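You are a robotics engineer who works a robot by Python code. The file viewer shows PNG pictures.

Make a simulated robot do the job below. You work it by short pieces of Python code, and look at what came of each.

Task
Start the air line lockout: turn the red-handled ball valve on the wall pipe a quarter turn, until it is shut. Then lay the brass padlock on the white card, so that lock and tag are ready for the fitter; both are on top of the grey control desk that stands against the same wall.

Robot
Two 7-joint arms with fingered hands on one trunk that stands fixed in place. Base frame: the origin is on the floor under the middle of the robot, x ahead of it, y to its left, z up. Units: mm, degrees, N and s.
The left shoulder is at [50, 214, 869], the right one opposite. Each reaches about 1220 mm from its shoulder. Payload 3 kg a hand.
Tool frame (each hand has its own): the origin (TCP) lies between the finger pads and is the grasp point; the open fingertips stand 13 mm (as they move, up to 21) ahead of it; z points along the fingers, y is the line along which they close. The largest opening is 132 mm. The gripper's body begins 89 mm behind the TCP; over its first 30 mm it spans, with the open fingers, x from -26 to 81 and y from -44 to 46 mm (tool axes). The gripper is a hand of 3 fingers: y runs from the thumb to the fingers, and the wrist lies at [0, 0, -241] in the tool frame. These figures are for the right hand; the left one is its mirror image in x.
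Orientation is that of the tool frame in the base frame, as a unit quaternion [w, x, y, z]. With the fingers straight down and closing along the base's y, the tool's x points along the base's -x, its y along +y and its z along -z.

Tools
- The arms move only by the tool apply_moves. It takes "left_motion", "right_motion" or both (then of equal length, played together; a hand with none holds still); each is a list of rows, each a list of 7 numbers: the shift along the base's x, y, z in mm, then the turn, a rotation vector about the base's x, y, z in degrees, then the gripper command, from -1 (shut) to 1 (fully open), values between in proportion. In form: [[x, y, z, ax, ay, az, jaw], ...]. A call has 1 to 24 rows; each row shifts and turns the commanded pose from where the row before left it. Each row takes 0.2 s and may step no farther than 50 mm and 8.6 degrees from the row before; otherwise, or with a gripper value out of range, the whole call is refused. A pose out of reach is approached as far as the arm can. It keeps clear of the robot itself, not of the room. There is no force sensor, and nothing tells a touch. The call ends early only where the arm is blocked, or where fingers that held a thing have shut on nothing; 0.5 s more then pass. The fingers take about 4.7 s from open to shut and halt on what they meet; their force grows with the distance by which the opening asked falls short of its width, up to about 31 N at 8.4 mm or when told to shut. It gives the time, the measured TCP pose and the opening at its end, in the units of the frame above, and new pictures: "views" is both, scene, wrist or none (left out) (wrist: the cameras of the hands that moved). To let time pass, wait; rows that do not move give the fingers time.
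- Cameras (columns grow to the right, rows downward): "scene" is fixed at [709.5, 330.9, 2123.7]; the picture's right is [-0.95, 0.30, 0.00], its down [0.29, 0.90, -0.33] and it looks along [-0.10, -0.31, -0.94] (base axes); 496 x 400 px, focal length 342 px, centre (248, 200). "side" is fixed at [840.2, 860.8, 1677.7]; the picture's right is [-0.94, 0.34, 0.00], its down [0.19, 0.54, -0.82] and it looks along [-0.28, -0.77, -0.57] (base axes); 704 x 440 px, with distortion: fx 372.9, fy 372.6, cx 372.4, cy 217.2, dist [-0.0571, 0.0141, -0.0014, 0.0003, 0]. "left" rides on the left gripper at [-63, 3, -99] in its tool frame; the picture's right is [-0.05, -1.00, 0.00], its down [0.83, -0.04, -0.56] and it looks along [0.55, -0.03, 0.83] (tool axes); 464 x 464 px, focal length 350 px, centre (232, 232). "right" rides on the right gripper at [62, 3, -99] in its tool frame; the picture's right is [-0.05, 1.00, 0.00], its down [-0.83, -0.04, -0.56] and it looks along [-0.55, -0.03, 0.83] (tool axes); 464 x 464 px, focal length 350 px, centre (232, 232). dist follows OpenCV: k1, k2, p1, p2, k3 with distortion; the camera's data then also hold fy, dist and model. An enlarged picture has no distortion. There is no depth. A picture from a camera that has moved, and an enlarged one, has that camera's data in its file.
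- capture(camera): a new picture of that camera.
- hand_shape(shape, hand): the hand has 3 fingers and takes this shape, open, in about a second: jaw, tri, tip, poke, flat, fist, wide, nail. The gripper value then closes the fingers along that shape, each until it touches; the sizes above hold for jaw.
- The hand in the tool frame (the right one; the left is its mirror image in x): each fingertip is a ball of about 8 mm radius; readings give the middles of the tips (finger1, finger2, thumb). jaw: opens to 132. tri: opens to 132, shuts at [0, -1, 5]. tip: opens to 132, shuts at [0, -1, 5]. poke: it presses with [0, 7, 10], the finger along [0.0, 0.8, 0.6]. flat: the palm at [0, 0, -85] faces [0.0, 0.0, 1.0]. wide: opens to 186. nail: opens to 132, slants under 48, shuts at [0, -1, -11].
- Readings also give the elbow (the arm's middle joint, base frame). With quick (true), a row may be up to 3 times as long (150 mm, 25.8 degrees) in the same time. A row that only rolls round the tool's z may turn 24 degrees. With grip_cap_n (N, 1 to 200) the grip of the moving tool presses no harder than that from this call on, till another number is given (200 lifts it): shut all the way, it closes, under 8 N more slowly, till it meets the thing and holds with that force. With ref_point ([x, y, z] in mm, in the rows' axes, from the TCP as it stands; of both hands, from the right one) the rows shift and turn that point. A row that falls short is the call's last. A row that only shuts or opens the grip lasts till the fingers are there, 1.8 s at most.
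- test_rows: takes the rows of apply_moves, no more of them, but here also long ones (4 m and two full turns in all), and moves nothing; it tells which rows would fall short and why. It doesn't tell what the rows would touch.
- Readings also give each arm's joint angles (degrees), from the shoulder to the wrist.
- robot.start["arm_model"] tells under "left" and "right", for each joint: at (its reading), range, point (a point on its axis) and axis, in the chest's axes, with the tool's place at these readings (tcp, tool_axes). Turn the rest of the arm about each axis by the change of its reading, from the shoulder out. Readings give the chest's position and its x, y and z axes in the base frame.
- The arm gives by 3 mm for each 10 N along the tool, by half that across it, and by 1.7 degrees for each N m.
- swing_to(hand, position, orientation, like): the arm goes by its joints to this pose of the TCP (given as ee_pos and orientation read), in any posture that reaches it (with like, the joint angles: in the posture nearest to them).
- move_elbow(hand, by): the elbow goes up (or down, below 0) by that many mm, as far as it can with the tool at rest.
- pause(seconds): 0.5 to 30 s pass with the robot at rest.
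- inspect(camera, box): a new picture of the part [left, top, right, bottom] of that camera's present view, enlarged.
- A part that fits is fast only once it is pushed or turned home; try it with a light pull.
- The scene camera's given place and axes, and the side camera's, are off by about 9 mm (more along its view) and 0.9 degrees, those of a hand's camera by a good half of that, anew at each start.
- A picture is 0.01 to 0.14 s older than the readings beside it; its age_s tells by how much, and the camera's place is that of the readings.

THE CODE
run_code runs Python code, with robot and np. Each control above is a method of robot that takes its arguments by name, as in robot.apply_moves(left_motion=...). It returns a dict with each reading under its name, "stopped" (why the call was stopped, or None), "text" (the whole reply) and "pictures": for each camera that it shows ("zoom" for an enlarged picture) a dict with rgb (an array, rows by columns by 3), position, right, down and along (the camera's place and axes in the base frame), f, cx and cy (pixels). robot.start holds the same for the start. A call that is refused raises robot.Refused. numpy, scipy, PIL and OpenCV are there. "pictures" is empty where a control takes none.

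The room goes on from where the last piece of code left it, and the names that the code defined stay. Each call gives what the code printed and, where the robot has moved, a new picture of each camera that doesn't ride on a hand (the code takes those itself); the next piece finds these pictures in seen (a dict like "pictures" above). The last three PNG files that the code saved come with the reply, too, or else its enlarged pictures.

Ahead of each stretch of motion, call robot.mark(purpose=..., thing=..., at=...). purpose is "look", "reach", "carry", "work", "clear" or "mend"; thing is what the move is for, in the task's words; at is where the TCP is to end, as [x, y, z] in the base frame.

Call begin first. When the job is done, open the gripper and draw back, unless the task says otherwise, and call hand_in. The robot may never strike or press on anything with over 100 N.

Request:
begin()

```text
The code runs in /workdir/runs/start0.
t: 0.0
left_ee_pos: [559.0, 213.7, 1158.8]
left_orientation: [0.0, 0.0, 1.0, 0.0]
left_opening: 132.1
left_shape: jaw
left_fingertips: [[-12.1, 74.0, 5.1], [11.9, 73.4, 4.8], [-0.2, -74.1, 3.7]]
left_joint angles: [2.2, 5.9, -1.3, 15.4, 2.5, 33.6, 89.1]
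left_elbow: [306.2, 208.4, 1467.0]
right_ee_pos: [559.9, -214.1, 1159.2]
right_orientation: [0.0, 0.0, 1.0, 0.0]
right_opening: 131.8
right_shape: jaw
right_fingertips: [[12.3, 74.8, 5.6], [-12.2, 74.1, 5.1], [-0.2, -75.1, 4.6]]
right_joint angles: [-5.4, 5.9, 3.2, 15.3, -6.2, 33.6, -87.7]
right_elbow: [310.5, -225.1, 1465.7]
chest position: [0.1, 0.3, 953.5]
chest axes: [[1.0, 0.0, 0.0], [0.0, 1.0, 0.0], [0.0, 0.0, 1.0]]
at 0 s; pictures: scene, side
```

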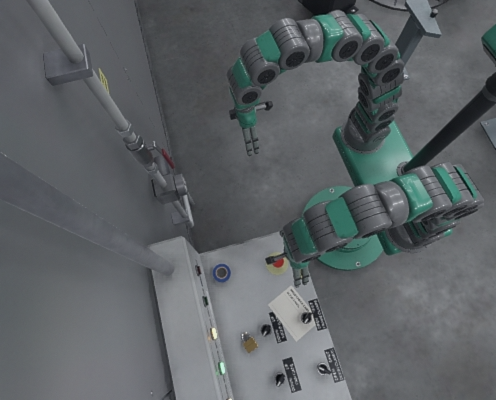

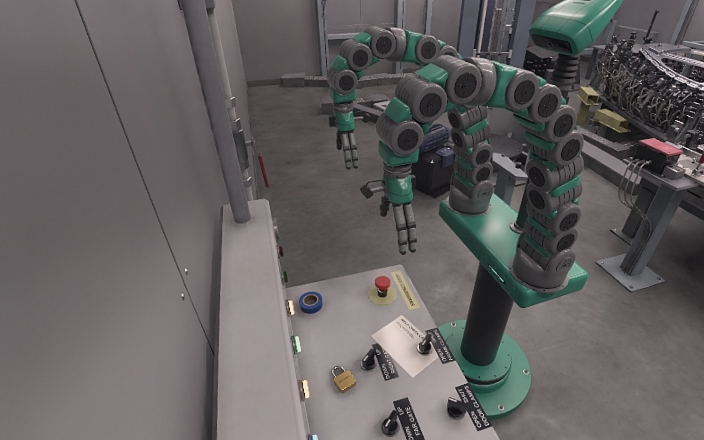

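```python
from PIL import Image
print(robot.start.keys())
print(robot.start['arm_model'])
def sv(r,name,cam=None):
    p=r['pictures']
    k=cam or list(p.keys())[0]
    Image.fromarray(p[k]['rgb']).save(name)
    return p[k]
z1=sv(robot.inspect(camera='scene',box=[110,110,230,240]),'z1.png')
z2=sv(robot.inspect(camera='side',box=[200,90,310,220]),'z2.png')
z3=sv(robot.inspect(camera='side',box=[310,290,470,420]),'z3.png')
print({k:v for k,v in z1.items() if k!='rgb'}, z1['rgb'].shape)
```

```text
dict_keys(['stopped', 'text', 't', 'left_ee_pos', 'left_orientation', 'left_opening', 'left_shape', 'left_fingertips', 'left_joint angles', 'left_elbow', 'right_ee_pos', 'right_orientation', 'right_opening', 'right_shape', 'right_fingertips', 'right_joint angles', 'right_elbow', 'chest position', 'chest axes', 'pictures', 'arm_model'])
{'left': {'at': [2.16, 5.9, -1.29, 15.4, 2.5, 33.57, 89.1], 'range': [[-141.0, 141.0], [-24.0, 37.0], [-36.0, 36.0], [-17.0, 37.0], [-164.0, 164.0], [-39.0, 39.0], [-172.0, 172.0]], 'point': [[50.0, 213.8, -85.0], [73.3, 214.6, 149.5], [119.3, 214.7, 293.9], [308.7, 209.8, 512.8], [383.1, 211.0, 526.9], [559.1, 213.8, 446.5], [559.1, 213.8, 386.5]], 'axis': [[0.0, 0.0, 1.0], [-0.1129, 2.9979, 0.0], [-1.9041, -0.0717, 0.6078], [-0.0958, 3.9952, 0.1714], [-0.9825, -0.0156, -0.1857], [-0.0476, 2.9996, 0.0002], [0.0003, -0.0001, 1.0]], 'slides': [False, False, False, False, False, False, False], 'tcp': [559.0, 213.8, 205.1], 'tool_axes': [[-1.0, -0.0002, 0.0003], [-0.0002, 1.0, 0.0001], [-0.0003, 0.0001, -1.0]]}, 'right': {'at': [-5.38, 5.85, 3.22, 15.35, -6.23, 33.63, -87.74], 'range': [[-141.0, 141.0], [-24.0, 37.0], [-36.0, 36.0], [-17.0, 37.0], [-164.0, 164.0], [-39.0, 39.0], [-172.0, 172.0]], 'point': [[50.0, -213.7, -85.0], [73.0, -211.6, 149.5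], [118.9, -211.5, 293.9], [308.7, -223.6, 512.3], [383.1, -220.7, 526.6], [559.0, -213.8, 446.6], [559.0, -213.8, 386.6]], 'axis': [[0.0, 0.0, -1.0], [-0.2813, 2.9868, 0.0], [1.8984, 0.1788, -0.6034], [-0.2382, 3.97, 0.4272], [0.9812, 0.0385, 0.1889], [-0.1178, 2.9977, 0.0004], [-0.0001, 0.0001, -1.0]], 'slides': [False, False, False, False, False, False, False], 'tcp': [559.0, -213.8, 205.2], 'tool_axes': [[-1.0, 0.0001, 0.0001], [0.0001, 1.0, 0.0001], [-0.0001, 0.0001, -1.0]]}}
{'position': array([ 709.5,  330.9, 2123.7]), 'right': array([-0.9528,  0.3036,  0.    ]), 'down': array([ 0.2866,  0.8995, -0.3299]), 'along': array([-0.1001, -0.3143, -0.944 ]), 'f': 1051.3, 'cx': 488.0, 'cy': 276.9, 'age_s': 0.098} (400, 496, 3)
at 0 s; pictures: z1.png, z2.png, z3.png
```

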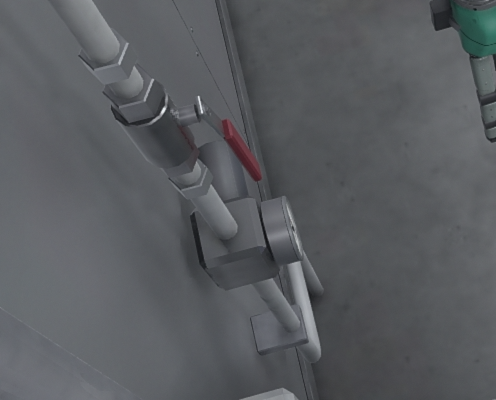

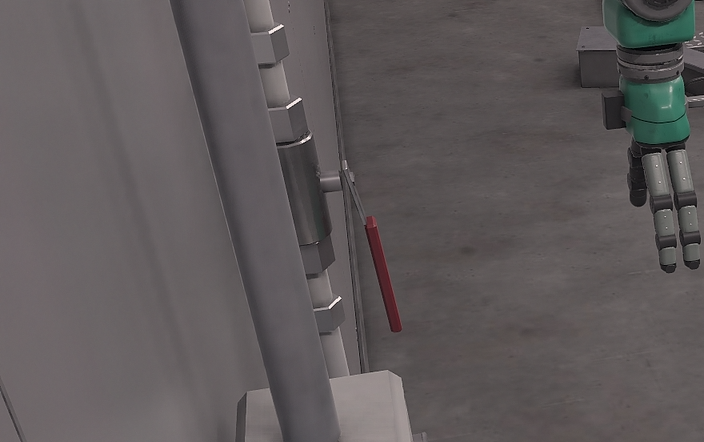

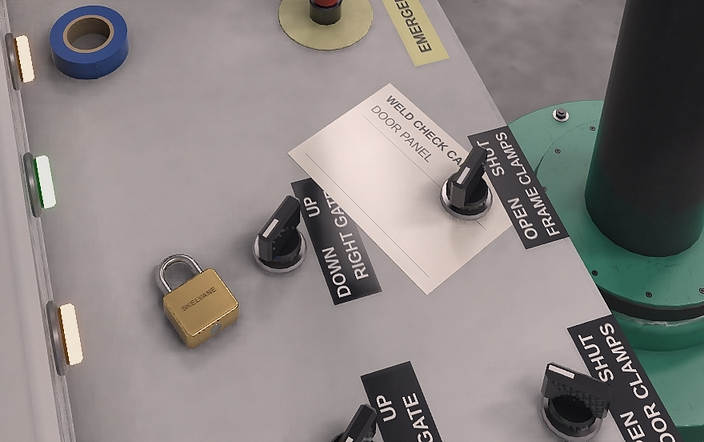

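```python
l0=sv(robot.capture(camera='left'),'l0.png')
r0=sv(robot.capture(camera='right'),'r0.png')
z4=sv(robot.inspect(camera='scene',box=[200,260,360,400]),'z4.png')
for p in (l0,r0): print({k:v for k,v in p.items() if k!='rgb'})
```

```text
{'position': array([ 622.5,  215.9, 1257.9]), 'right': array([ 0.0524, -0.9986, -0.001 ]), 'down': array([-0.8302, -0.0442,  0.5558]), 'along': array([-0.555 , -0.0284, -0.8314]), 'f': 349.6, 'cx': 232.0, 'cy': 232.0, 'age_s': 0.081}
{'position': array([ 496.5, -210.3, 1256.2]), 'right': array([5.140e-02, 9.986e-01, 6.000e-04]), 'down': array([ 0.8303, -0.0431,  0.5556]), 'along': array([ 0.5549, -0.0281, -0.8315]), 'f': 349.6, 'cx': 232.0, 'cy': 232.0, 'age_s': 0.092}
at 0 s; pictures: l0.png, r0.png, z4.png
```

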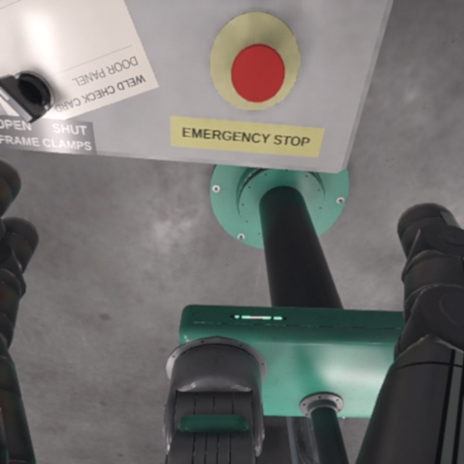

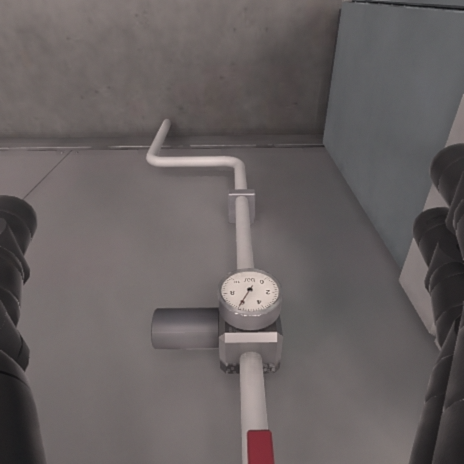

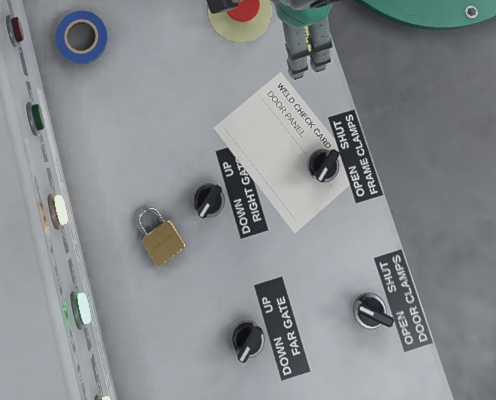

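```python
def ray(p,u,v):
    d=np.array(p['along'])+np.array(p['right'])*(u-p['cx'])/p['f']+np.array(p['down'])*(v-p['cy'])/p['f']
    return np.array(p['position'],float), d/np.linalg.norm(d)
def tri(*obs):
    A=np.zeros((3,3));b=np.zeros(3);R=[]
    for p,u,v in obs:
        o,d=ray(p,u,v);M=np.eye(3)-np.outer(d,d);A+=M;b+=M@o;R.append((o,M))
    X=np.linalg.solve(A,b)
    return X.round(1),[round(float(np.linalg.norm(M@(X-o))),1) for o,M in R]
def proj(p,X):
    d=np.array(X,float)-p['position'];z=d@p['along']
    return np.array([p['cx']+p['f']*(d@p['right'])/z,p['cy']+p['f']*(d@p['down'])/z])
def onplane(p,u,v,ax,val):
    o,d=ray(p,u,v);return o+d*(val-o[ax])/d[ax]
va=sv(robot.inspect(camera='scene',box=[120,125,200,190]),'va.png')
vb=sv(robot.inspect(camera='side',box=[210,125,320,195]),'vb.png')
vc=sv(robot.inspect(camera='right',box=[150,264,350,464]),'vc.png')
print('tip',tri((z1,259,179),(z2,396,331),(r0,259,431)))
print('stem',tri((z1,203,111),(z2,351,177)))
print('red start',tri((z1,225,121),(z2,370,217)))
print('gauge',tri((z1,294,228),(r0,250,290)))
print('padlock',tri((z3,200,300),(z4,164,242)))
print('card',tri((z3,390,83),(z4,280,72),(l0,158,86)),tri((z3,288,153),(z4,214,128)),tri((z3,428,294),(z4,295,233)))
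```

```text
tip (array([ 806.9, -197.6, 1095.5]), [8.2, 4.3, 7.3])
stem (array([ 822.3, -198.4, 1247.6]), [1.8, 1.8])
red start (array([ 811.2, -207.5, 1204.5]), [3.4, 3.4])
gauge (array([ 791.3, -199.6,  938.8]), [4.7, 4.7])
padlock (array([733.6, 405.6, 919.8]), [8.7, 8.7])
card (array([545.3, 275.3, 917.5]), [4.0, 12.0, 8.6]) (array([637.3, 305. , 906.2]), [7.5, 7.5]) (array([584.9, 443.1, 902. ]), [7.4, 7.4])
at 0 s; pictures: va.png, vb.png, vc.png
```

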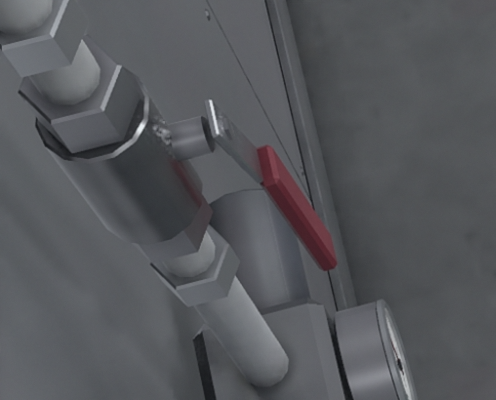

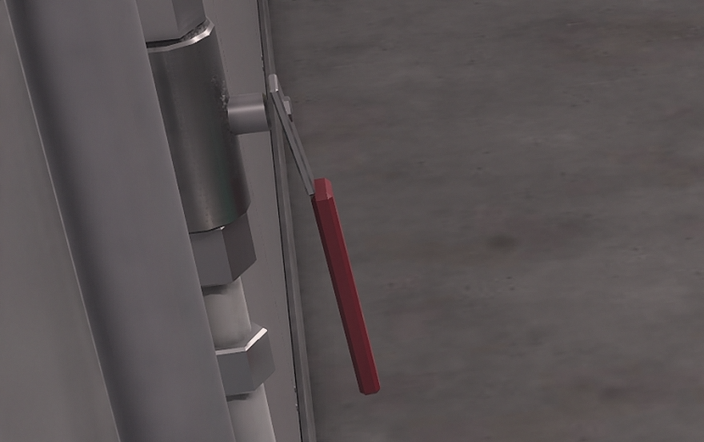

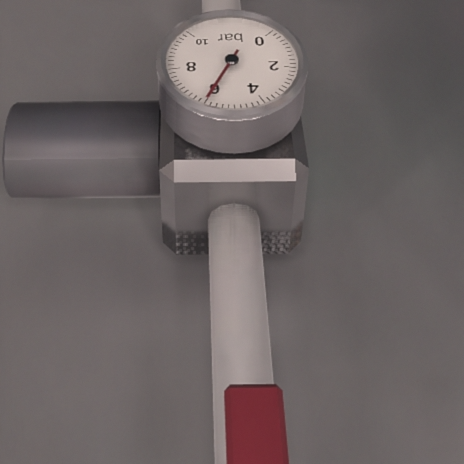

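```python
yl=sv(robot.inspect(camera='scene',box=[75,55,135,105]),'yl.png')
print(onplane(r0,2,146,2,0),onplane(r0,322,144,2,0))
print('desk edge',onplane(l0,2,152,2,905),onplane(l0,343,172,2,905),onplane(l0,392,2,2,905))
r=robot.test_rows(right_motion=[[170,14,-29,0,-90,0,0],[78,0,0,0,0,0,0]])
print(r['text'])
r=robot.test_rows(right_motion=[[170,14,20,0,-90,0,0],[78,0,0,0,0,0,0]])
print(r['text'])
print(r.keys())
```

```text
[  907.42251452 -1085.0648636      0.        ] [961.02056944  99.9030884    0.        ]
desk edge [475.32566315 451.19237876 905.        ] [471.80965291  87.28885767 905.        ] [626.96929264  81.41775373 905.        ]
every row is in reach
right fingertips at the last pose, as now bent (base frame): [[812.0, -126.0, 1118.0], [812.0, -126.0, 1142.0], [811.0, -275.0, 1130.0]]
every row is in reach
right fingertips at the last pose, as now bent (base frame): [[812.0, -126.0, 1167.0], [812.0, -126.0, 1191.0], [811.0, -275.0, 1179.0]]
dict_keys(['stopped', 'text', 'every row is in reach', 'right fingertips at the last pose, as now bent (base frame)', 'pictures'])
at 0 s; pictures: scene, side, yl.png
```

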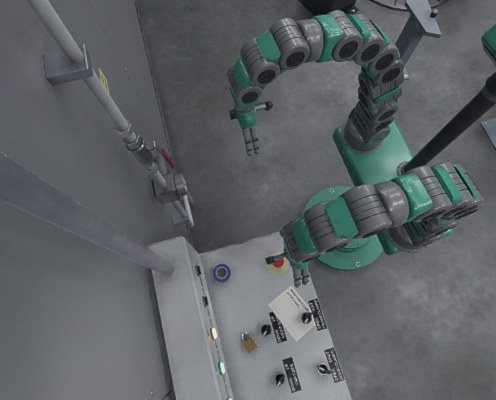

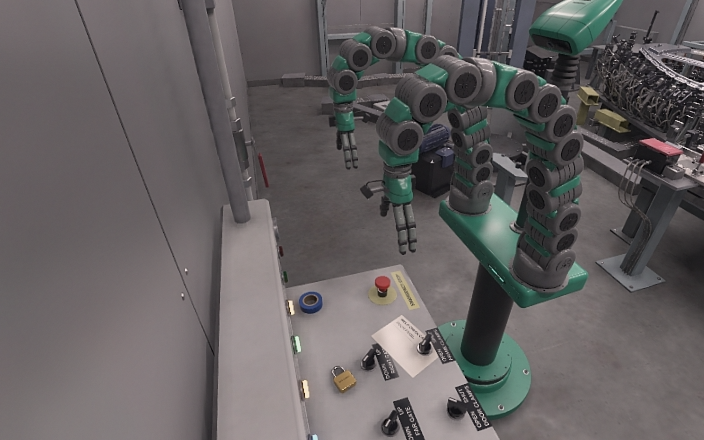

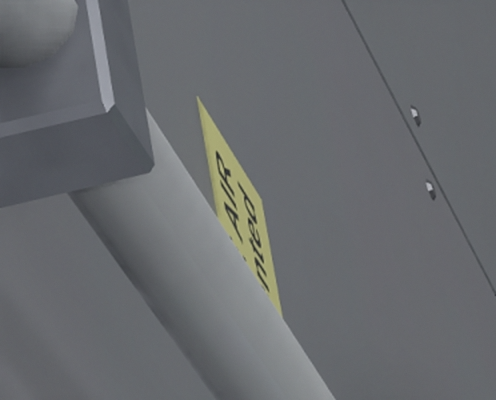

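```python
S=sv(robot.inspect(camera='side',box=[150,190,550,440]),'S.png')
C=sv(robot.inspect(camera='scene',box=[120,200,368,400]),'C.png')
C2=sv(robot.inspect(camera='scene',box=[0,0,320,260]),'C2.png')
```

```text
at 0 s; pictures: S.png, C.png, C2.png
```

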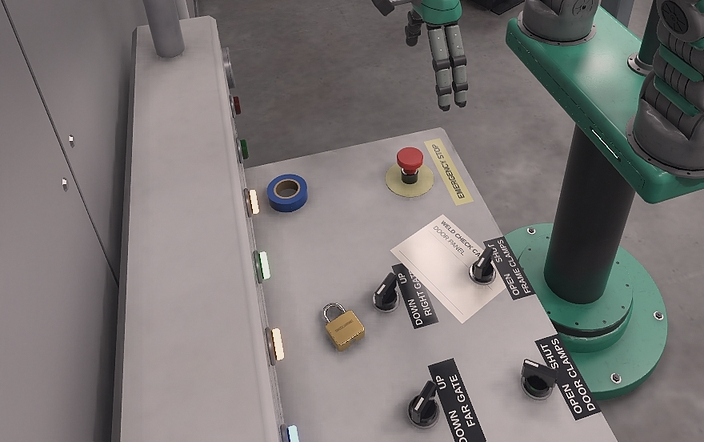

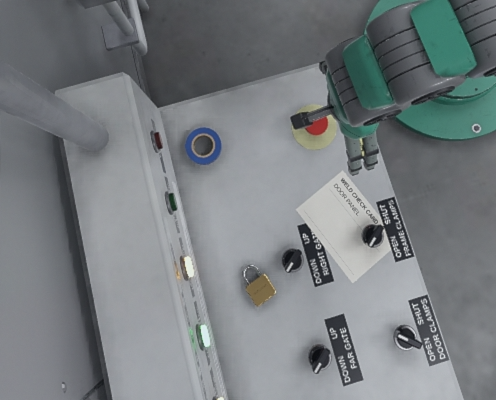

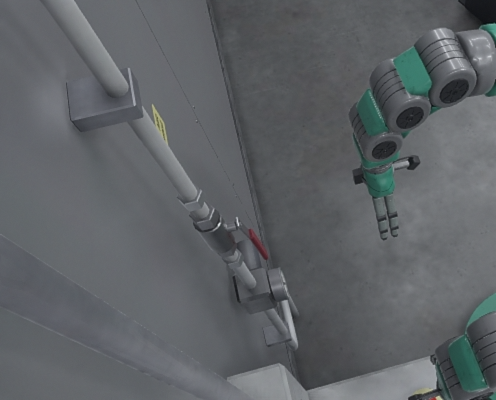

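```python
def ang(a,b): d=b-a; return a.round(0),b.round(0),np.degrees(np.arctan2(d[1],d[0])).round(1)
print(ang(onplane(C2,210,2,2,0),onplane(C2,303,380,2,0)))
print(ang(onplane(C,385,170,2,905),onplane(C,465,398,2,905)))
print(ang(onplane(C,318,63,2,905),onplane(C,162,108,2,905)))
print(ang(onplane(S,444,129,2,905),onplane(S,602,440,2,905)))
print(ang(onplane(S,440,128,2,905),onplane(S,248,169,2,905)))
print('hood corner',tri((S,213,17),(C,124,73)),tri((S,136,28),(C,56,91)))
print('tape',tri((S,287,186),(C,203,145)))
print('estop',tri((S,409,156),(l0,258,73)))
print('corner',tri((S,442,128),(l0,346,171)))
print('switch',tri((z3,467,198),(z4,323,166)),tri((z3,279,250),(z4,208,200)),tri((z3,572,413),(z4,370,310)))
```

```text
(array([  834., -2313.,     0.]), array([ 885., -176.,    0.]), np.float64(88.6))
(array([462., 291., 905.]), array([469., 655., 905.]), np.float64(88.9))
(array([509.,  76., 905.]), array([803.,  69., 905.]), np.float64(-1.3))
(array([465.,  88., 905.]), array([505., 626., 905.]), np.float64(85.8))
(array([471.,  83., 905.]), array([814.,  69., 905.]), np.float64(-2.5))
hood corner (array([ 820.1,   71.5, 1208. ]), [3.5, 3.5]) (array([ 917.9,   67.8, 1208.7]), [7.3, 7.3])
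tape (array([756.7, 157.3, 934.2]), [6.7, 6.7])
estop (array([575.7, 194.4, 972.4]), [1.1, 1.1])
corner (array([469.6,  83.5, 903.2]), [2.6, 2.6])
switch (array([527.2, 384.4, 903.5]), [6.6, 6.6]) (array([670. , 379. , 904.9]), [7.7, 7.7]) (array([531.2, 544.9, 896.1]), [7.5, 7.5])
at 0 s; pictures: none, as the robot has not moved
```

```python
from scipy.spatial.transform import Rotation as Rot
def q2R(q): return Rot.from_quat([q[1],q[2],q[3],q[0]])
def jaw(w): return float(np.clip(w/66-1,-1,1))
st=robot.start
def pose(h): return np.array(st[h+'_ee_pos'],float),q2R(st[h+'_orientation'])
def prof(n,ramp=0.25):
    t=(np.arange(n)+.5)/n; v=np.minimum(1,np.minimum(t,1-t)/ramp); return np.concatenate([[0],np.cumsum(v)/v.sum()])
def torows(P,Rs,J):
    return [list(map(float,np.r_[P[i+1]-P[i],(Rs[i+1]*Rs[i].inv()).as_rotvec(degrees=True),J[i]])) for i in range(len(P)-1)]
def line(p0,R0,p1,R1,n,j):
    s=prof(n);rv=(R1*R0.inv()).as_rotvec()
    return torows([p0+(np.array(p1)-p0)*k for k in s],[Rot.from_rotvec(rv*k)*R0 for k in s],[j]*n)
Rdown=q2R([0,0,1,0])
Rv=Rot.from_euler('z',-2,degrees=True)*Rot.from_euler('y',-90,degrees=True)*Rdown
p0,R0=pose('right')
rows=line(p0,R0,[735,-197,1135],Rv,15,jaw(60))
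t=robot.test_rows(right_motion=rows);print(t['text'])
# whole turn feasibility
full=[list(np.r_[np.array([808,-200,1135])-p0,(Rv*R0.inv()).as_rotvec(degrees=True),0])]
for sgn in (1,-1):
    ax=Rv.apply([0,0,1]);c=np.array([808,-200,1247.])
    A=np.radians(np.linspace(0,92,13))*sgn
    arc=torows([c+Rot.from_rotvec(ax*a).apply([0,0,-112]) for a in A],[Rot.from_rotvec(ax*a)*Rv for a in A],[-1]*12)
    print(sgn,robot.test_rows(right_motion=[list(map(float,full[0]))]+arc)['text'])
```

```text
every row is in reach
right fingertips at the last pose, as now bent (base frame): [[741.0, -123.0, 1123.0], [742.0, -123.0, 1147.0], [735.0, -272.0, 1135.0]]
1 every row is in reach
right fingertips at the last pose, as now bent (base frame): [[816.0, -79.0, 1325.0], [815.0, -102.0, 1324.0], [815.0, -85.0, 1176.0]]
-1 every row is in reach
right fingertips at the last pose, as now bent (base frame): [[808.0, -326.0, 1177.0], [809.0, -302.0, 1176.0], [807.0, -309.0, 1326.0]]
at 0 s; pictures: scene, side
```

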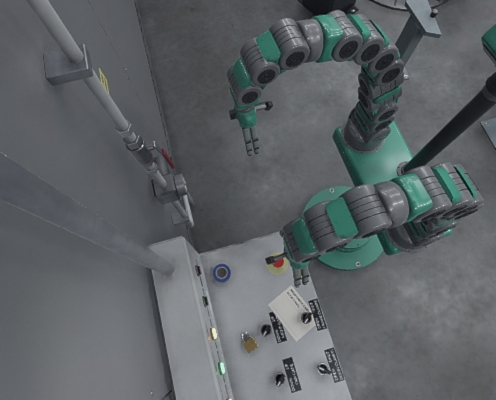

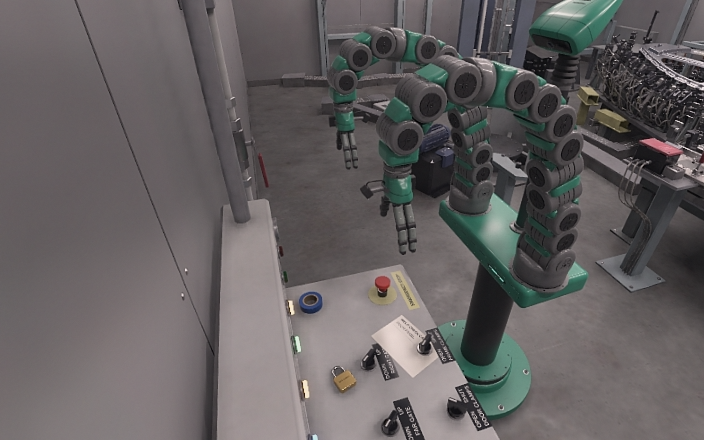

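```python
robot.mark(purpose='reach',thing='red handle of the ball valve',at=[808,-200,1135])
st=robot.apply_moves(right_motion=rows,views='wrist')
print(st['text'])
r1=sv(st,'r1.png','right')
```

```text
t: 3.5
left_ee_pos: [559.0, 213.7, 1158.7]
left_orientation: [0.0, 0.0, 1.0, 0.0]
left_opening: 132.1
left_shape: jaw
left_fingertips: [[-12.1, 74.0, 5.1], [11.9, 73.4, 4.8], [-0.2, -74.1, 3.7]]
left_joint angles: [2.2, 5.9, -1.3, 15.4, 2.5, 33.6, 89.1]
left_elbow: [306.2, 208.4, 1467.0]
right_ee_pos: [733.9, -196.0, 1136.3]
right_orientation: [0.706, 0.01, 0.708, -0.014]
right_opening: 59.9
right_shape: jaw
right_fingertips: [[11.9, 38.8, 5.1], [-12.0, 37.9, 5.0], [0.8, -39.5, 4.3]]
right_joint angles: [-5.0, 4.3, -10.4, 35.9, 12.4, -21.2, -75.1]
right_elbow: [307.2, -127.6, 1335.2]
right joints allow a turn about the tool's z of: [320.0, -140.0]
chest position: [0.1, 0.3, 953.5]
chest axes: [[1.0, 0.0, 0.0], [0.0, 1.0, 0.0], [0.0, 0.0, 1.0]]
at 4 s; pictures: scene, side, r1.png
```

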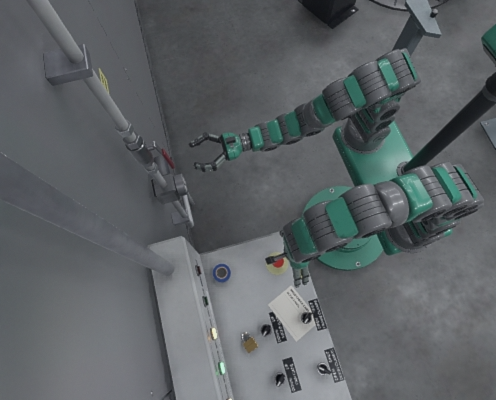

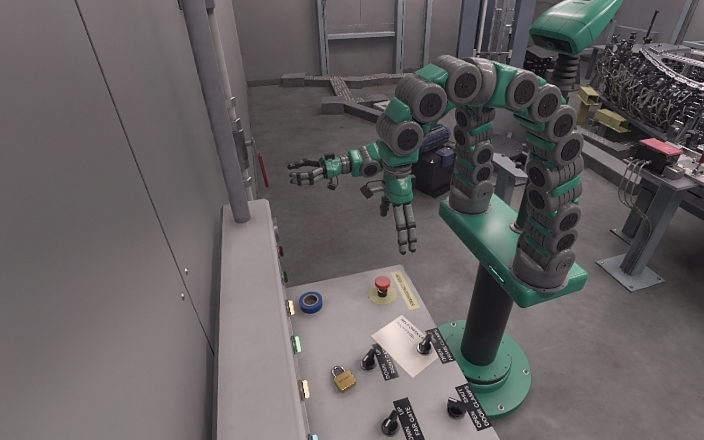

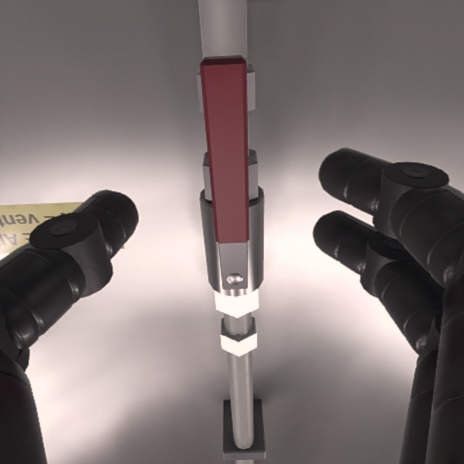

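```python
ra=sv(robot.inspect(camera='right',box=[180,220,290,330]),'ra.png')
sa=sv(robot.inspect(camera='side',box=[225,125,335,195]),'sa.png')
ca=sv(robot.inspect(camera='scene',box=[130,115,230,195]),'ca.png')
print({k:v for k,v in r1.items() if k!='rgb'})
```

```text
{'position': array([ 635.5, -191.3, 1073. ]), 'right': array([0.0357, 0.9983, 0.0476]), 'down': array([-0.5553, -0.0197,  0.8314]), 'along': array([ 0.8309, -0.0561,  0.5536]), 'f': 349.6, 'cx': 232.0, 'cy': 232.0, 'age_s': 0.085}
at 4 s; pictures: ra.png, sa.png, ca.png
```

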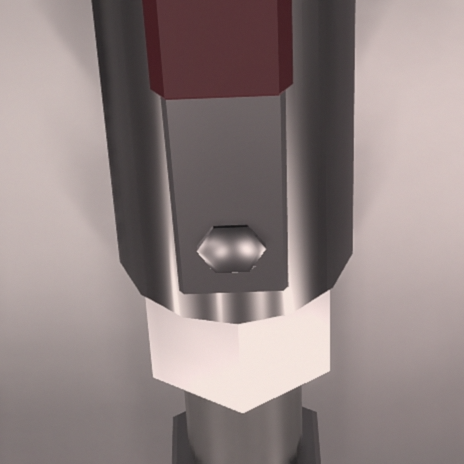

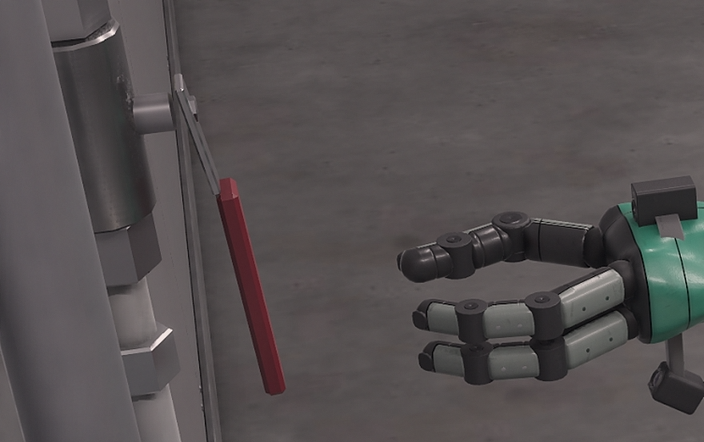

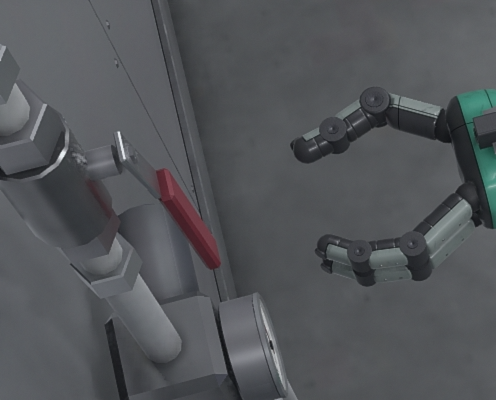

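```python
p,R=pose('right')
tips=[p+R.apply(t) for t in st['right_fingertips']]
for n,c in (('sa',sa),('ca',ca),('r1',r1)): print(n,[proj(c,t).round(1) for t in tips],c['f'])
print('tip r0/r1',tri((vc,252,385),(r1,223.5,60)))
print('tip',tri((vc,252,385),(r1,223.5,60),(sa,275,391),(ca,215,265)))
print('tip',tri((r1,223.5,60),(sa,275,391)),tri((r1,223.5,60),(ca,215,265)))
print('nut',tri((ra,231,251),(sa,196,107)),tri((ra,231,251),(ca,131,152)))
print('red start',tri((ra,221,98),(sa,233,187)),tri((ra,221,98),(ca,170,182)))
```

```text
sa [array([421.6, 351.9]), array([415.3, 307.7]), array([400.1, 260.6])] 2317.3
ca [array([310.2, 267.2]), array([304.2, 250.3]), array([282.4, 154.3])] 1694.7
r1 [array([355.1, 181.8]), array([343.3, 242. ]), array([123.6, 222.6])] 349.6
tip r0/r1 (array([ 814.8, -202.9, 1096.3]), [0.1, 0.1])
tip (array([ 807. , -199.6, 1094.8]), [6.0, 2.7, 3.9, 8.4])
tip (array([ 810.2, -201.5, 1094. ]), [2.0, 2.0]) (array([ 801. , -198.2, 1092.6]), [4.1, 4.1])
nut (array([ 823.5, -204.8, 1242.2]), [2.5, 2.5]) (array([ 819.1, -204.9, 1236.2]), [1.5, 1.5])
red start (array([ 813. , -203.9, 1201.3]), [1.4, 1.4]) (array([ 805.6, -203.5, 1194.8]), [0.6, 0.6])
at 4 s; pictures: none, as the robot has not moved
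```

```python
def adj(p,du=0,dv=0,tr=(0,0,0)):
    q=dict(p);q['cx']=p['cx']+du;q['cy']=p['cy']+dv
    q['position']=p['position']+tr[0]*p['right']+tr[1]*p['down']+tr[2]*p['along'];return q
sa2=adj(sa,12,7);ca2=adj(ca,21,-5)
T=(3,2.7,0)
r12=adj(r1,tr=T);ra2=adj(ra,tr=T);vc2=adj(vc,tr=T)
print('tip',tri((sa2,275,391),(ca2,215,265)),tri((vc2,252,385),(r12,223.5,60)),tri((vc2,252,385),(r12,223.5,60),(sa2,275,391),(ca2,215,265)))
print('nut',tri((sa2,196,107),(ca2,131,152)),tri((ra2,231,251),(sa2,196,107),(ca2,131,152)))
print('red',tri((ra2,221,98),(sa2,233,187),(ca2,170,182)))
print('width',onplane(r12,200,66,0,812),onplane(r12,247,64,0,812))
```

```text
tip (array([ 815.1, -188.9, 1103.5]), [0.7, 0.7]) (array([ 815. , -200.1, 1098.9]), [0.1, 0.1]) (array([ 815.5, -197.8, 1097.8]), [2.4, 2.4, 0.9, 5.5])
nut (array([ 827.7, -197.5, 1251.6]), [1.1, 1.1]) (array([ 828.3, -201. , 1248.3]), [1.2, 2.3, 1.5])
red (array([ 817.2, -199.9, 1206.9]), [1.2, 1.7, 1.9])
width [ 812.         -210.87362608 1100.56766202] [ 812.         -188.97321957 1100.65084161]
at 4 s; pictures: none, as the robot has not moved
```

```python
p0,R0=pose('right')
G=np.array([819,-200.3,1130.])
robot.mark(purpose='reach',thing='red handle of the ball valve',at=list(G))
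rows=line(p0,R0,G,Rv,6,jaw(48))+[[0,0,0,0,0,0,-1]]
st=robot.apply_moves(right_motion=rows,views='wrist')
def show(h): print('t',st['t'],st['stopped'],{k:v for k,v in st.items() if k.startswith(h)})
show('right')
r2=sv(st,'r2.png','right')
sb=sv(robot.inspect(camera='side',box=[225,125,335,195]),'sb.png')
cb=sv(robot.inspect(camera='scene',box=[130,115,230,195]),'cb.png')
```

```text
t 6.8 None {'right_ee_pos': [818.8, -200.9, 1127.6], 'right_orientation': [0.707, 0.014, 0.707, -0.012], 'right_opening': 18.5, 'right_shape': 'jaw', 'right_fingertips': [[12.2, 16.0, 4.8], [-11.5, 16.1, 5.2], [-0.8, -16.4, 2.6]], 'right_joint angles': [0.7, 7.8, -11.0, 31.3, 11.6, -19.0, -75.8], 'right_elbow': [371.6, -139.0, 1312.7], "right joints allow a turn about the tool's z of": [320.0, -130.0]}
at 7 s; pictures: scene, side, r2.png, sb.png, cb.png
```

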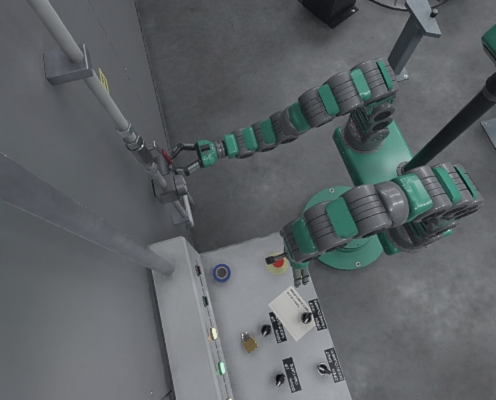

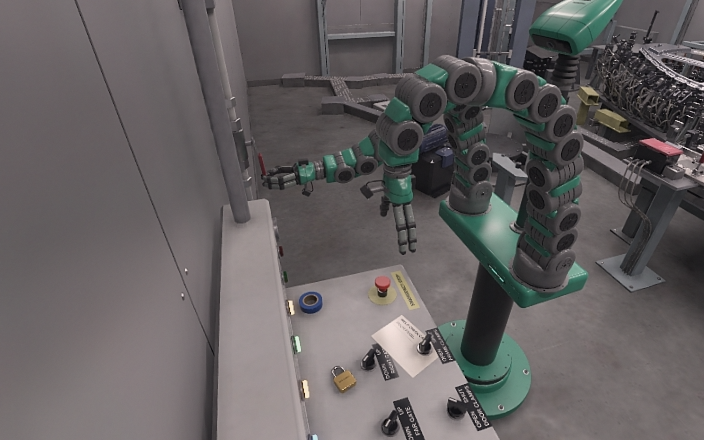

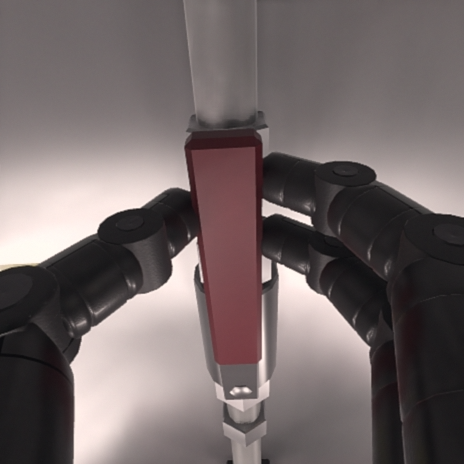

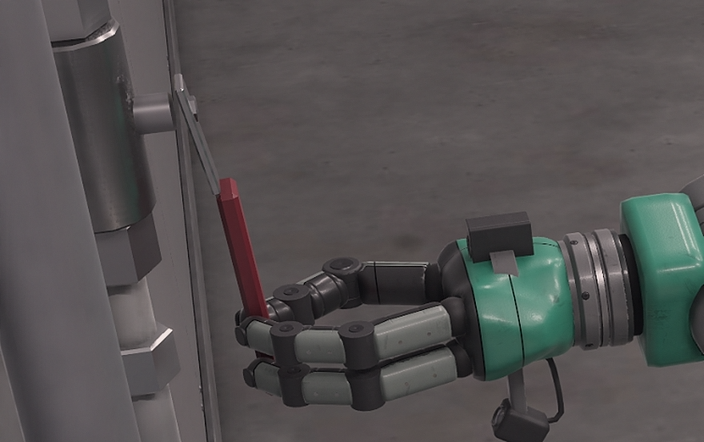

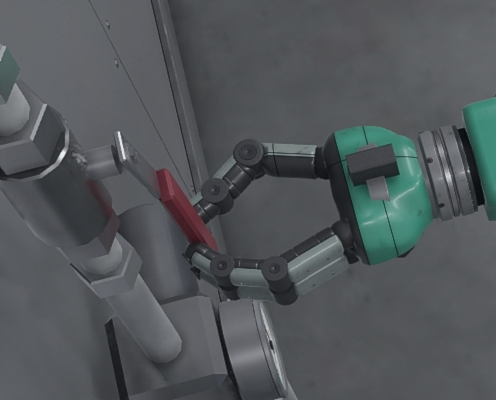

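```python
r22=adj(r2,tr=T)
print('nut',tri((ra2,231,251),(r22,240,392)),tri((ra2,231,251),(r22,240,392),(sa2,196,107),(ca2,131,152)))
ax=Rv.apply([0,0,1]);piv=np.array([819,-200.8,1246.])
def arc(a0,a1,n,j=-1,ramp=.25):
    A=np.radians(a0+(a1-a0)*prof(n,ramp))
    return torows([piv+Rot.from_rotvec(ax*a).apply(G0-piv) for a in A],[Rot.from_rotvec(ax*a)*Rv for a in A],[j]*n)
G0=np.array([819,-200.6,1129.])
robot.mark(purpose='work',thing='red handle of the ball valve',at=list(piv+Rot.from_rotvec(ax*np.pi/2).apply(G0-piv)))
st=robot.apply_moves(right_motion=arc(0,6,3),views='wrist');show('right')
r3=sv(st,'r3.png','right')
cb=sv(robot.inspect(camera='scene',box=[130,115,230,195]),'cb.png')
print((pose('right')[1]*Rv.inv()).as_rotvec(degrees=True))
```

```text
nut (array([ 831.2, -200.4, 1249.3]), [1.2, 1.2]) (array([ 828.9, -200.3, 1248.3]), [1.4, 2.0, 2.8, 0.8])
t 7.8 None {'right_ee_pos': [819.1, -196.4, 1129.2], 'right_orientation': [0.708, 0.052, 0.704, 0.019], 'right_opening': 18.9, 'right_shape': 'jaw', 'right_fingertips': [[12.5, 11.0, 4.0], [-12.0, 13.2, 3.9], [0.5, -19.5, 4.2]], 'right_joint angles': [-1.2, 7.9, -9.2, 31.3, 13.0, -19.1, -74.3], 'right_elbow': [371.4, -141.3, 1311.0], "right joints allow a turn about the tool's z of": [310.0, -140.0]}
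[ 5.74910463 -0.42466182 -0.67707214]
at 8 s; pictures: scene, side, r3.png, cb.png
```

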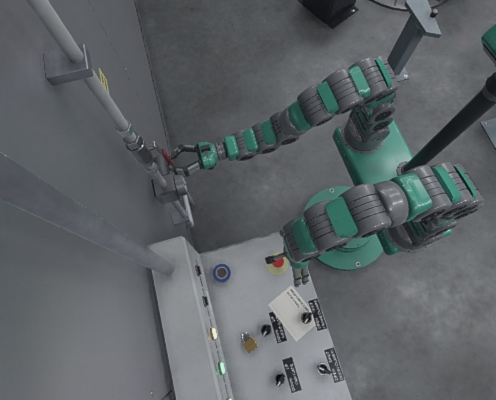

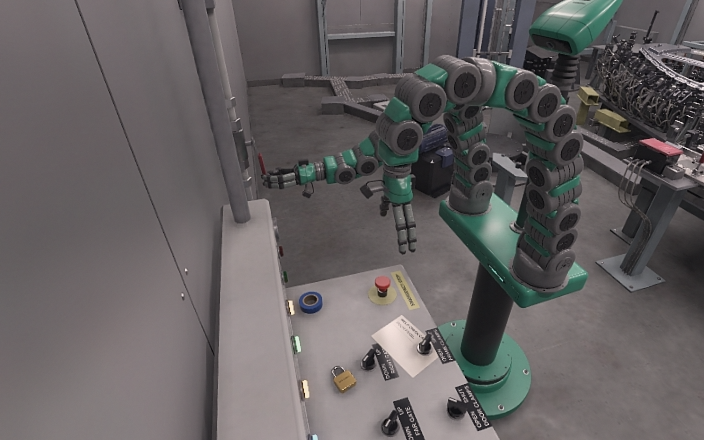

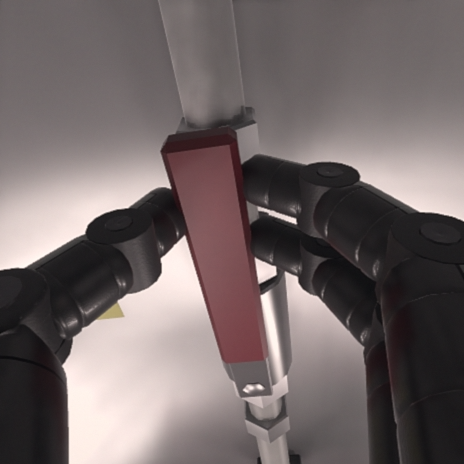

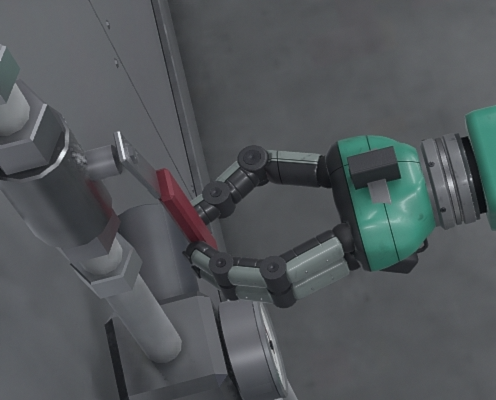

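```python
robot.mark(purpose='work',thing='red handle of the ball valve',at=list(piv+Rot.from_rotvec(-ax*np.pi/2).apply(G0-piv)))
print(robot.test_rows(right_motion=[[0,0,0,0,0,0,-1]])['text'])
p,R=pose('right');print([ (p+R.apply(t)).round(1) for t in st['right_fingertips']])
st=robot.apply_moves(right_motion=arc(6,-5,4),views='wrist');show('right')
r4=sv(st,'r4.png','right')
cb=sv(robot.inspect(camera='scene',box=[130,115,230,195]),'cb.png')
print((pose('right')[1]*Rv.inv()).as_rotvec(degrees=True), piv+Rot.from_rotvec(-ax*np.radians(5)).apply(G0-piv))
```

```text
every row is in reach
right fingertips at the last pose, as now bent (base frame): [[824.0, -177.0, 1119.0], [824.0, -177.0, 1143.0], [823.0, -209.0, 1127.0]]
[array([ 823.7, -184.4, 1117.9]), array([ 823.5, -184.7, 1142.5]), array([ 822.4, -215.9, 1126.8])]
t 9.1 None {'right_ee_pos': [817.9, -208.1, 1129.2], 'right_orientation': [0.708, -0.016, 0.705, -0.037], 'right_opening': 18.9, 'right_shape': 'jaw', 'right_fingertips': [[12.5, 15.5, 5.1], [-12.3, 16.6, 4.6], [0.5, -15.1, 3.1]], 'right_joint angles': [2.4, 7.7, -12.9, 31.3, 11.0, -19.1, -76.4], 'right_elbow': [373.4, -133.9, 1308.1], "right joints allow a turn about the tool's z of": [320.0, -130.0]}
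[-4.29929693 -0.16814579  0.2969265 ] [ 818.64409554 -210.79177016 1129.42779979]
at 9 s; pictures: scene, side, r4.png, cb.png
```

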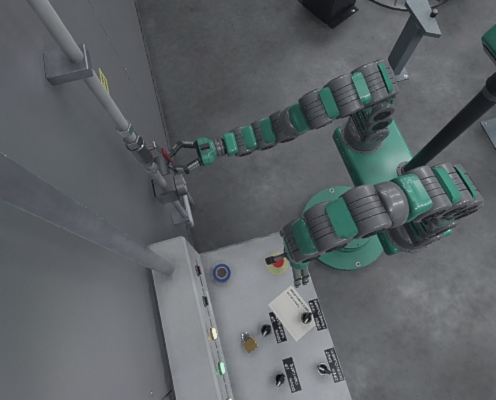

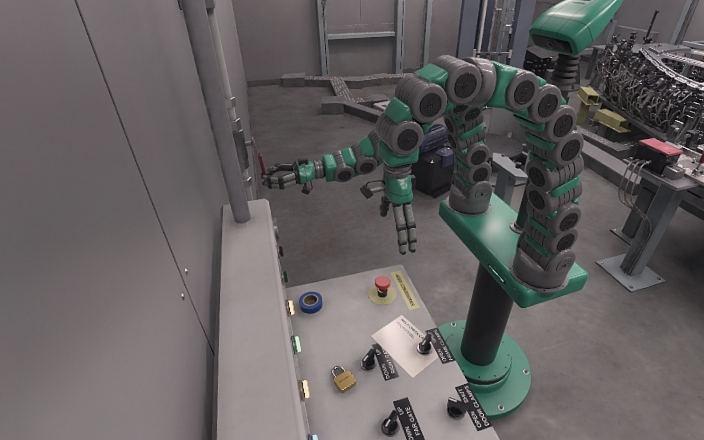

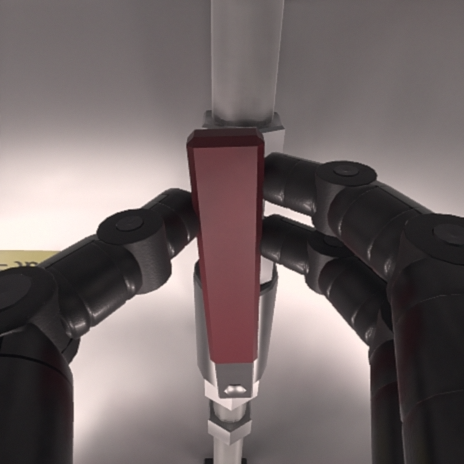

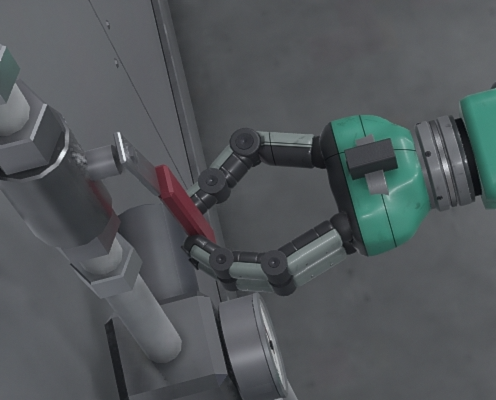

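```python
piv=np.array([819,-200.6,1248.])
rows=arc(-5,-90,20,ramp=.2)
t=robot.test_rows(right_motion=rows);print(t['text'])
if 'every row is in reach' in t['text']:
    st=robot.apply_moves(right_motion=rows,views='wrist');show('right')
    r5=sv(st,'r5.png','right')
    cb=sv(robot.inspect(camera='scene',box=[120,95,220,175]),'cb.png')
    sb=sv(robot.inspect(camera='side',box=[215,105,325,175]),'sb.png')
    print((pose('right')[1]*Rv.inv()).as_rotvec(degrees=True), piv+Rot.from_rotvec(-ax*np.radians(90)).apply(G0-piv))
```

```text
every row is in reach
right fingertips at the last pose, as now bent (base frame): [[820.0, -332.0, 1232.0], [820.0, -308.0, 1232.0], [818.0, -320.0, 1264.0]]
t 13.3 None {'right_ee_pos': [814.9, -321.8, 1247.4], 'right_orientation': [0.492, -0.49, 0.512, -0.505], 'right_opening': 19.0, 'right_shape': 'jaw', 'right_fingertips': [[12.1, 15.7, 4.7], [-12.2, 16.3, 4.5], [0.5, -15.1, 3.1]], 'right_joint angles': [32.2, 3.1, -29.9, 26.8, -10.6, -16.1, -113.0], 'right_elbow': [349.8, -150.4, 1316.3], "right joints allow a turn about the tool's z of": [360.0, -70.0]}
[-89.42625293   3.35963242   0.2270053 ] [ 814.84695989 -319.52750842 1248.        ]
at 13 s; pictures: scene, side, r5.png, cb.png, sb.png
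```

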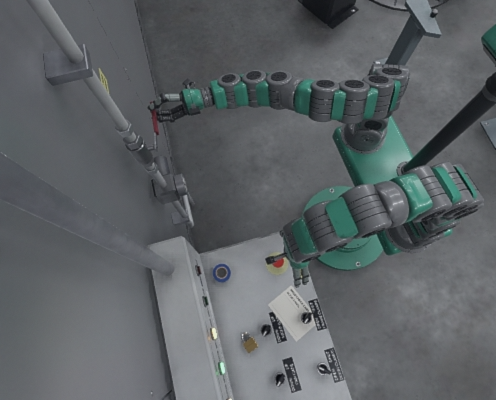

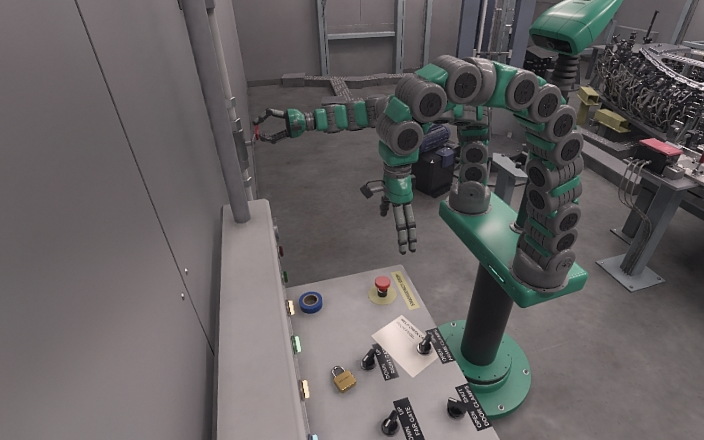

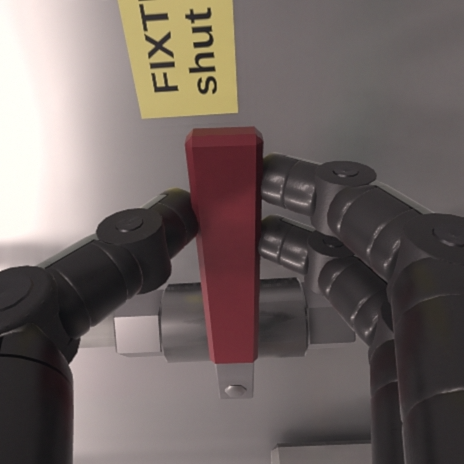

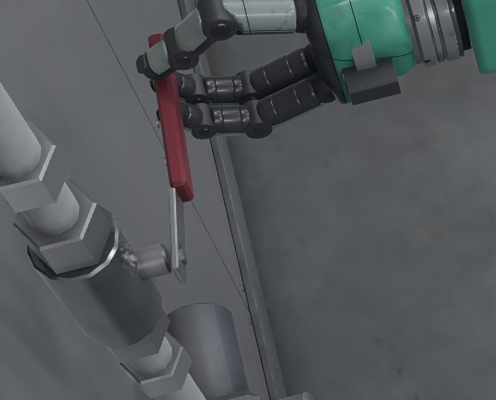

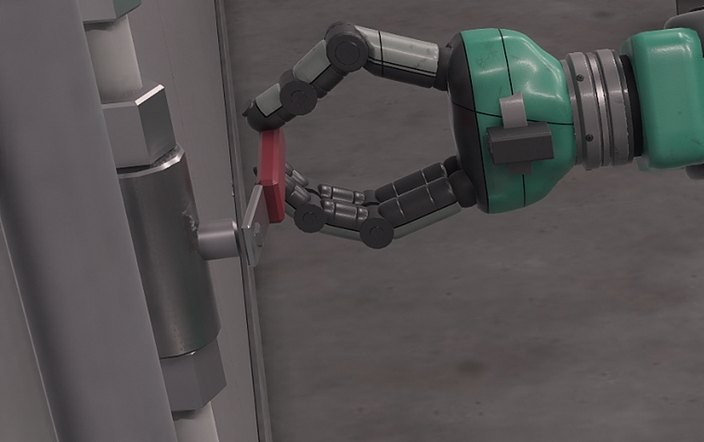

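```python
def onpl(p,u,v,P,n):
    o,d=ray(p,u,v);return o+d*((np.array(P)-o)@n)/(d@n)
def hang(p,tip,nut):
    q=adj(p,tr=T);a=onpl(q,*tip,[815,-200,1100],ax);b=onpl(q,*nut,[829,-200,1248],ax);d=a-b
    return a.round(1),b.round(1),np.degrees(np.arctan2(-d[1],-d[2])).round(1)
print(hang(r2,(223.5,137),(240,392)))
print(hang(r5,(224.5,135),(235,391)))
pl=sv(robot.inspect(camera='side',box=[315,352,385,402]),'pl.png')
pc=sv(robot.inspect(camera='scene',box=[222,318,282,366]),'pc.png')
```

```text
(array([ 815.1, -197.3, 1098.4]), array([ 829. , -199. , 1245.7]), np.float64(-0.7))
(array([ 809.8, -349.3, 1243. ]), array([ 828.9, -202.7, 1248. ]), np.float64(88.0))
at 13 s; pictures: pl.png, pc.png
```

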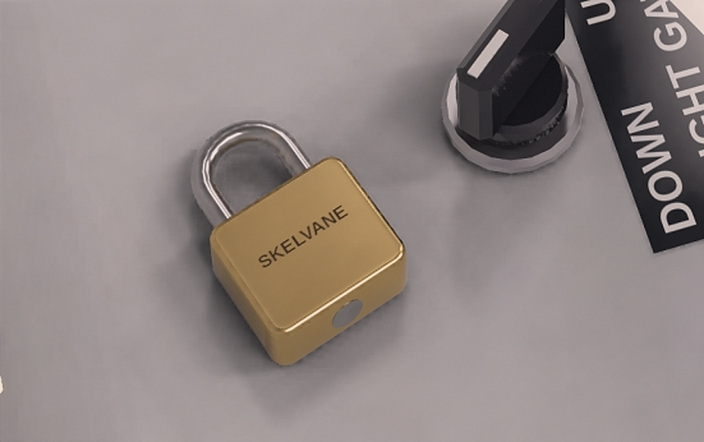

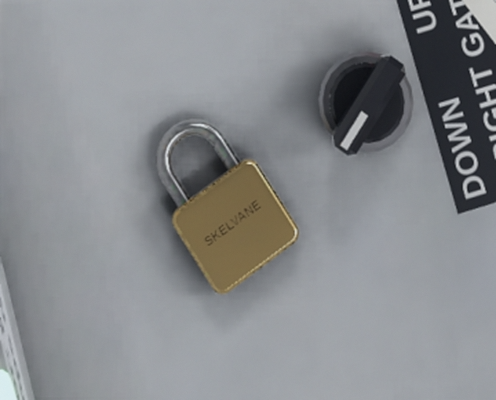

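```python
st=robot.apply_moves(right_motion=arc(-90,-92.5,2),views='wrist');show('right')
r6=sv(st,'r6.png','right')
print(piv+Rot.from_rotvec(-ax*np.radians(92.5)).apply(G0-piv))
A=[(209,232),(333,153),(407,251),(278,337)];B=[(171,210),(250,157),(300,235),(220,296)]
for a,b in zip(A,B): print(tri((pl,*a),(pc,*b)),onplane(pl,*a,2,922).round(1),onplane(pc,*b,2,922).round(1))
print('shackle',tri((pl,232,128),(pc,178,128)))
print('knob',tri((pl,475,80),(pc,346,152)))
print('lamps',tri((S,279,343),(C,189,268)),tri((S,265,265),(C,173,201)),tri((S,293,435),(C,205,336)))
print('hood top edge',onplane(S,281,440,2,1208),onplane(C,216,398,2,1208),onplane(S,264,440,2,1208),onplane(C,207,398,2,1208))
print('hood foot',onplane(C,228,398,2,903),onplane(C,162,108,2,903))
```

```text
t 14.1 None {'right_ee_pos': [814.7, -321.6, 1251.0], 'right_orientation': [-0.48, 0.502, -0.502, 0.516], 'right_opening': 19.0, 'right_shape': 'jaw', 'right_fingertips': [[12.6, 17.0, 4.3], [-12.2, 16.3, 4.5], [0.5, -15.1, 3.1]], 'right_joint angles': [31.0, 3.3, -28.1, 26.9, -11.7, -15.9, -118.4], 'right_elbow': [344.1, -156.0, 1326.0], "right joints allow a turn about the tool's z of": [360.0, -60.0]}
[ 814.85091267 -319.41431578 1253.1907071 ]
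(array([756.6, 393.9, 918.1]), [8.4, 8.4]) [765.2 394.6 922. ] [748.2 395.3 922. ]
(array([720.6, 384.6, 920.3]), [8.2, 8.2]) [728.9 383.9 922. ] [712.6 386.3 922. ]
(array([710.7, 417.5, 920.5]), [8.2, 8.2]) [718.9 416.7 922. ] [702.7 419.3 922. ]
(array([747.7, 429. , 921.1]), [8.6, 8.6]) [756.1 427.7 922. ] [739.2 430.6 922. ]
shackle (array([744. , 366.1, 916.8]), [7.5, 7.5])
knob (array([684.1, 392.9, 945.5]), [7.8, 7.8])
lamps (array([830.4, 342.5, 831.8]), [6.4, 6.4]) (array([825.6, 226.4, 855.2]), [5.7, 5.7]) (array([836.9, 457.1, 809.3]), [5.7, 5.7])
hood top edge [ 843.831362   643.5147714 1208.       ] [ 808.29658177  485.47373322 1208.        ] [ 854.82164171  639.58208395 1208.        ] [ 818.40993733  482.25121564 1208.        ]
hood foot [823.22773817 542.68674866 903.        ] [802.93664828  68.76889877 903.        ]
at 14 s; pictures: scene, side, r6.png
```

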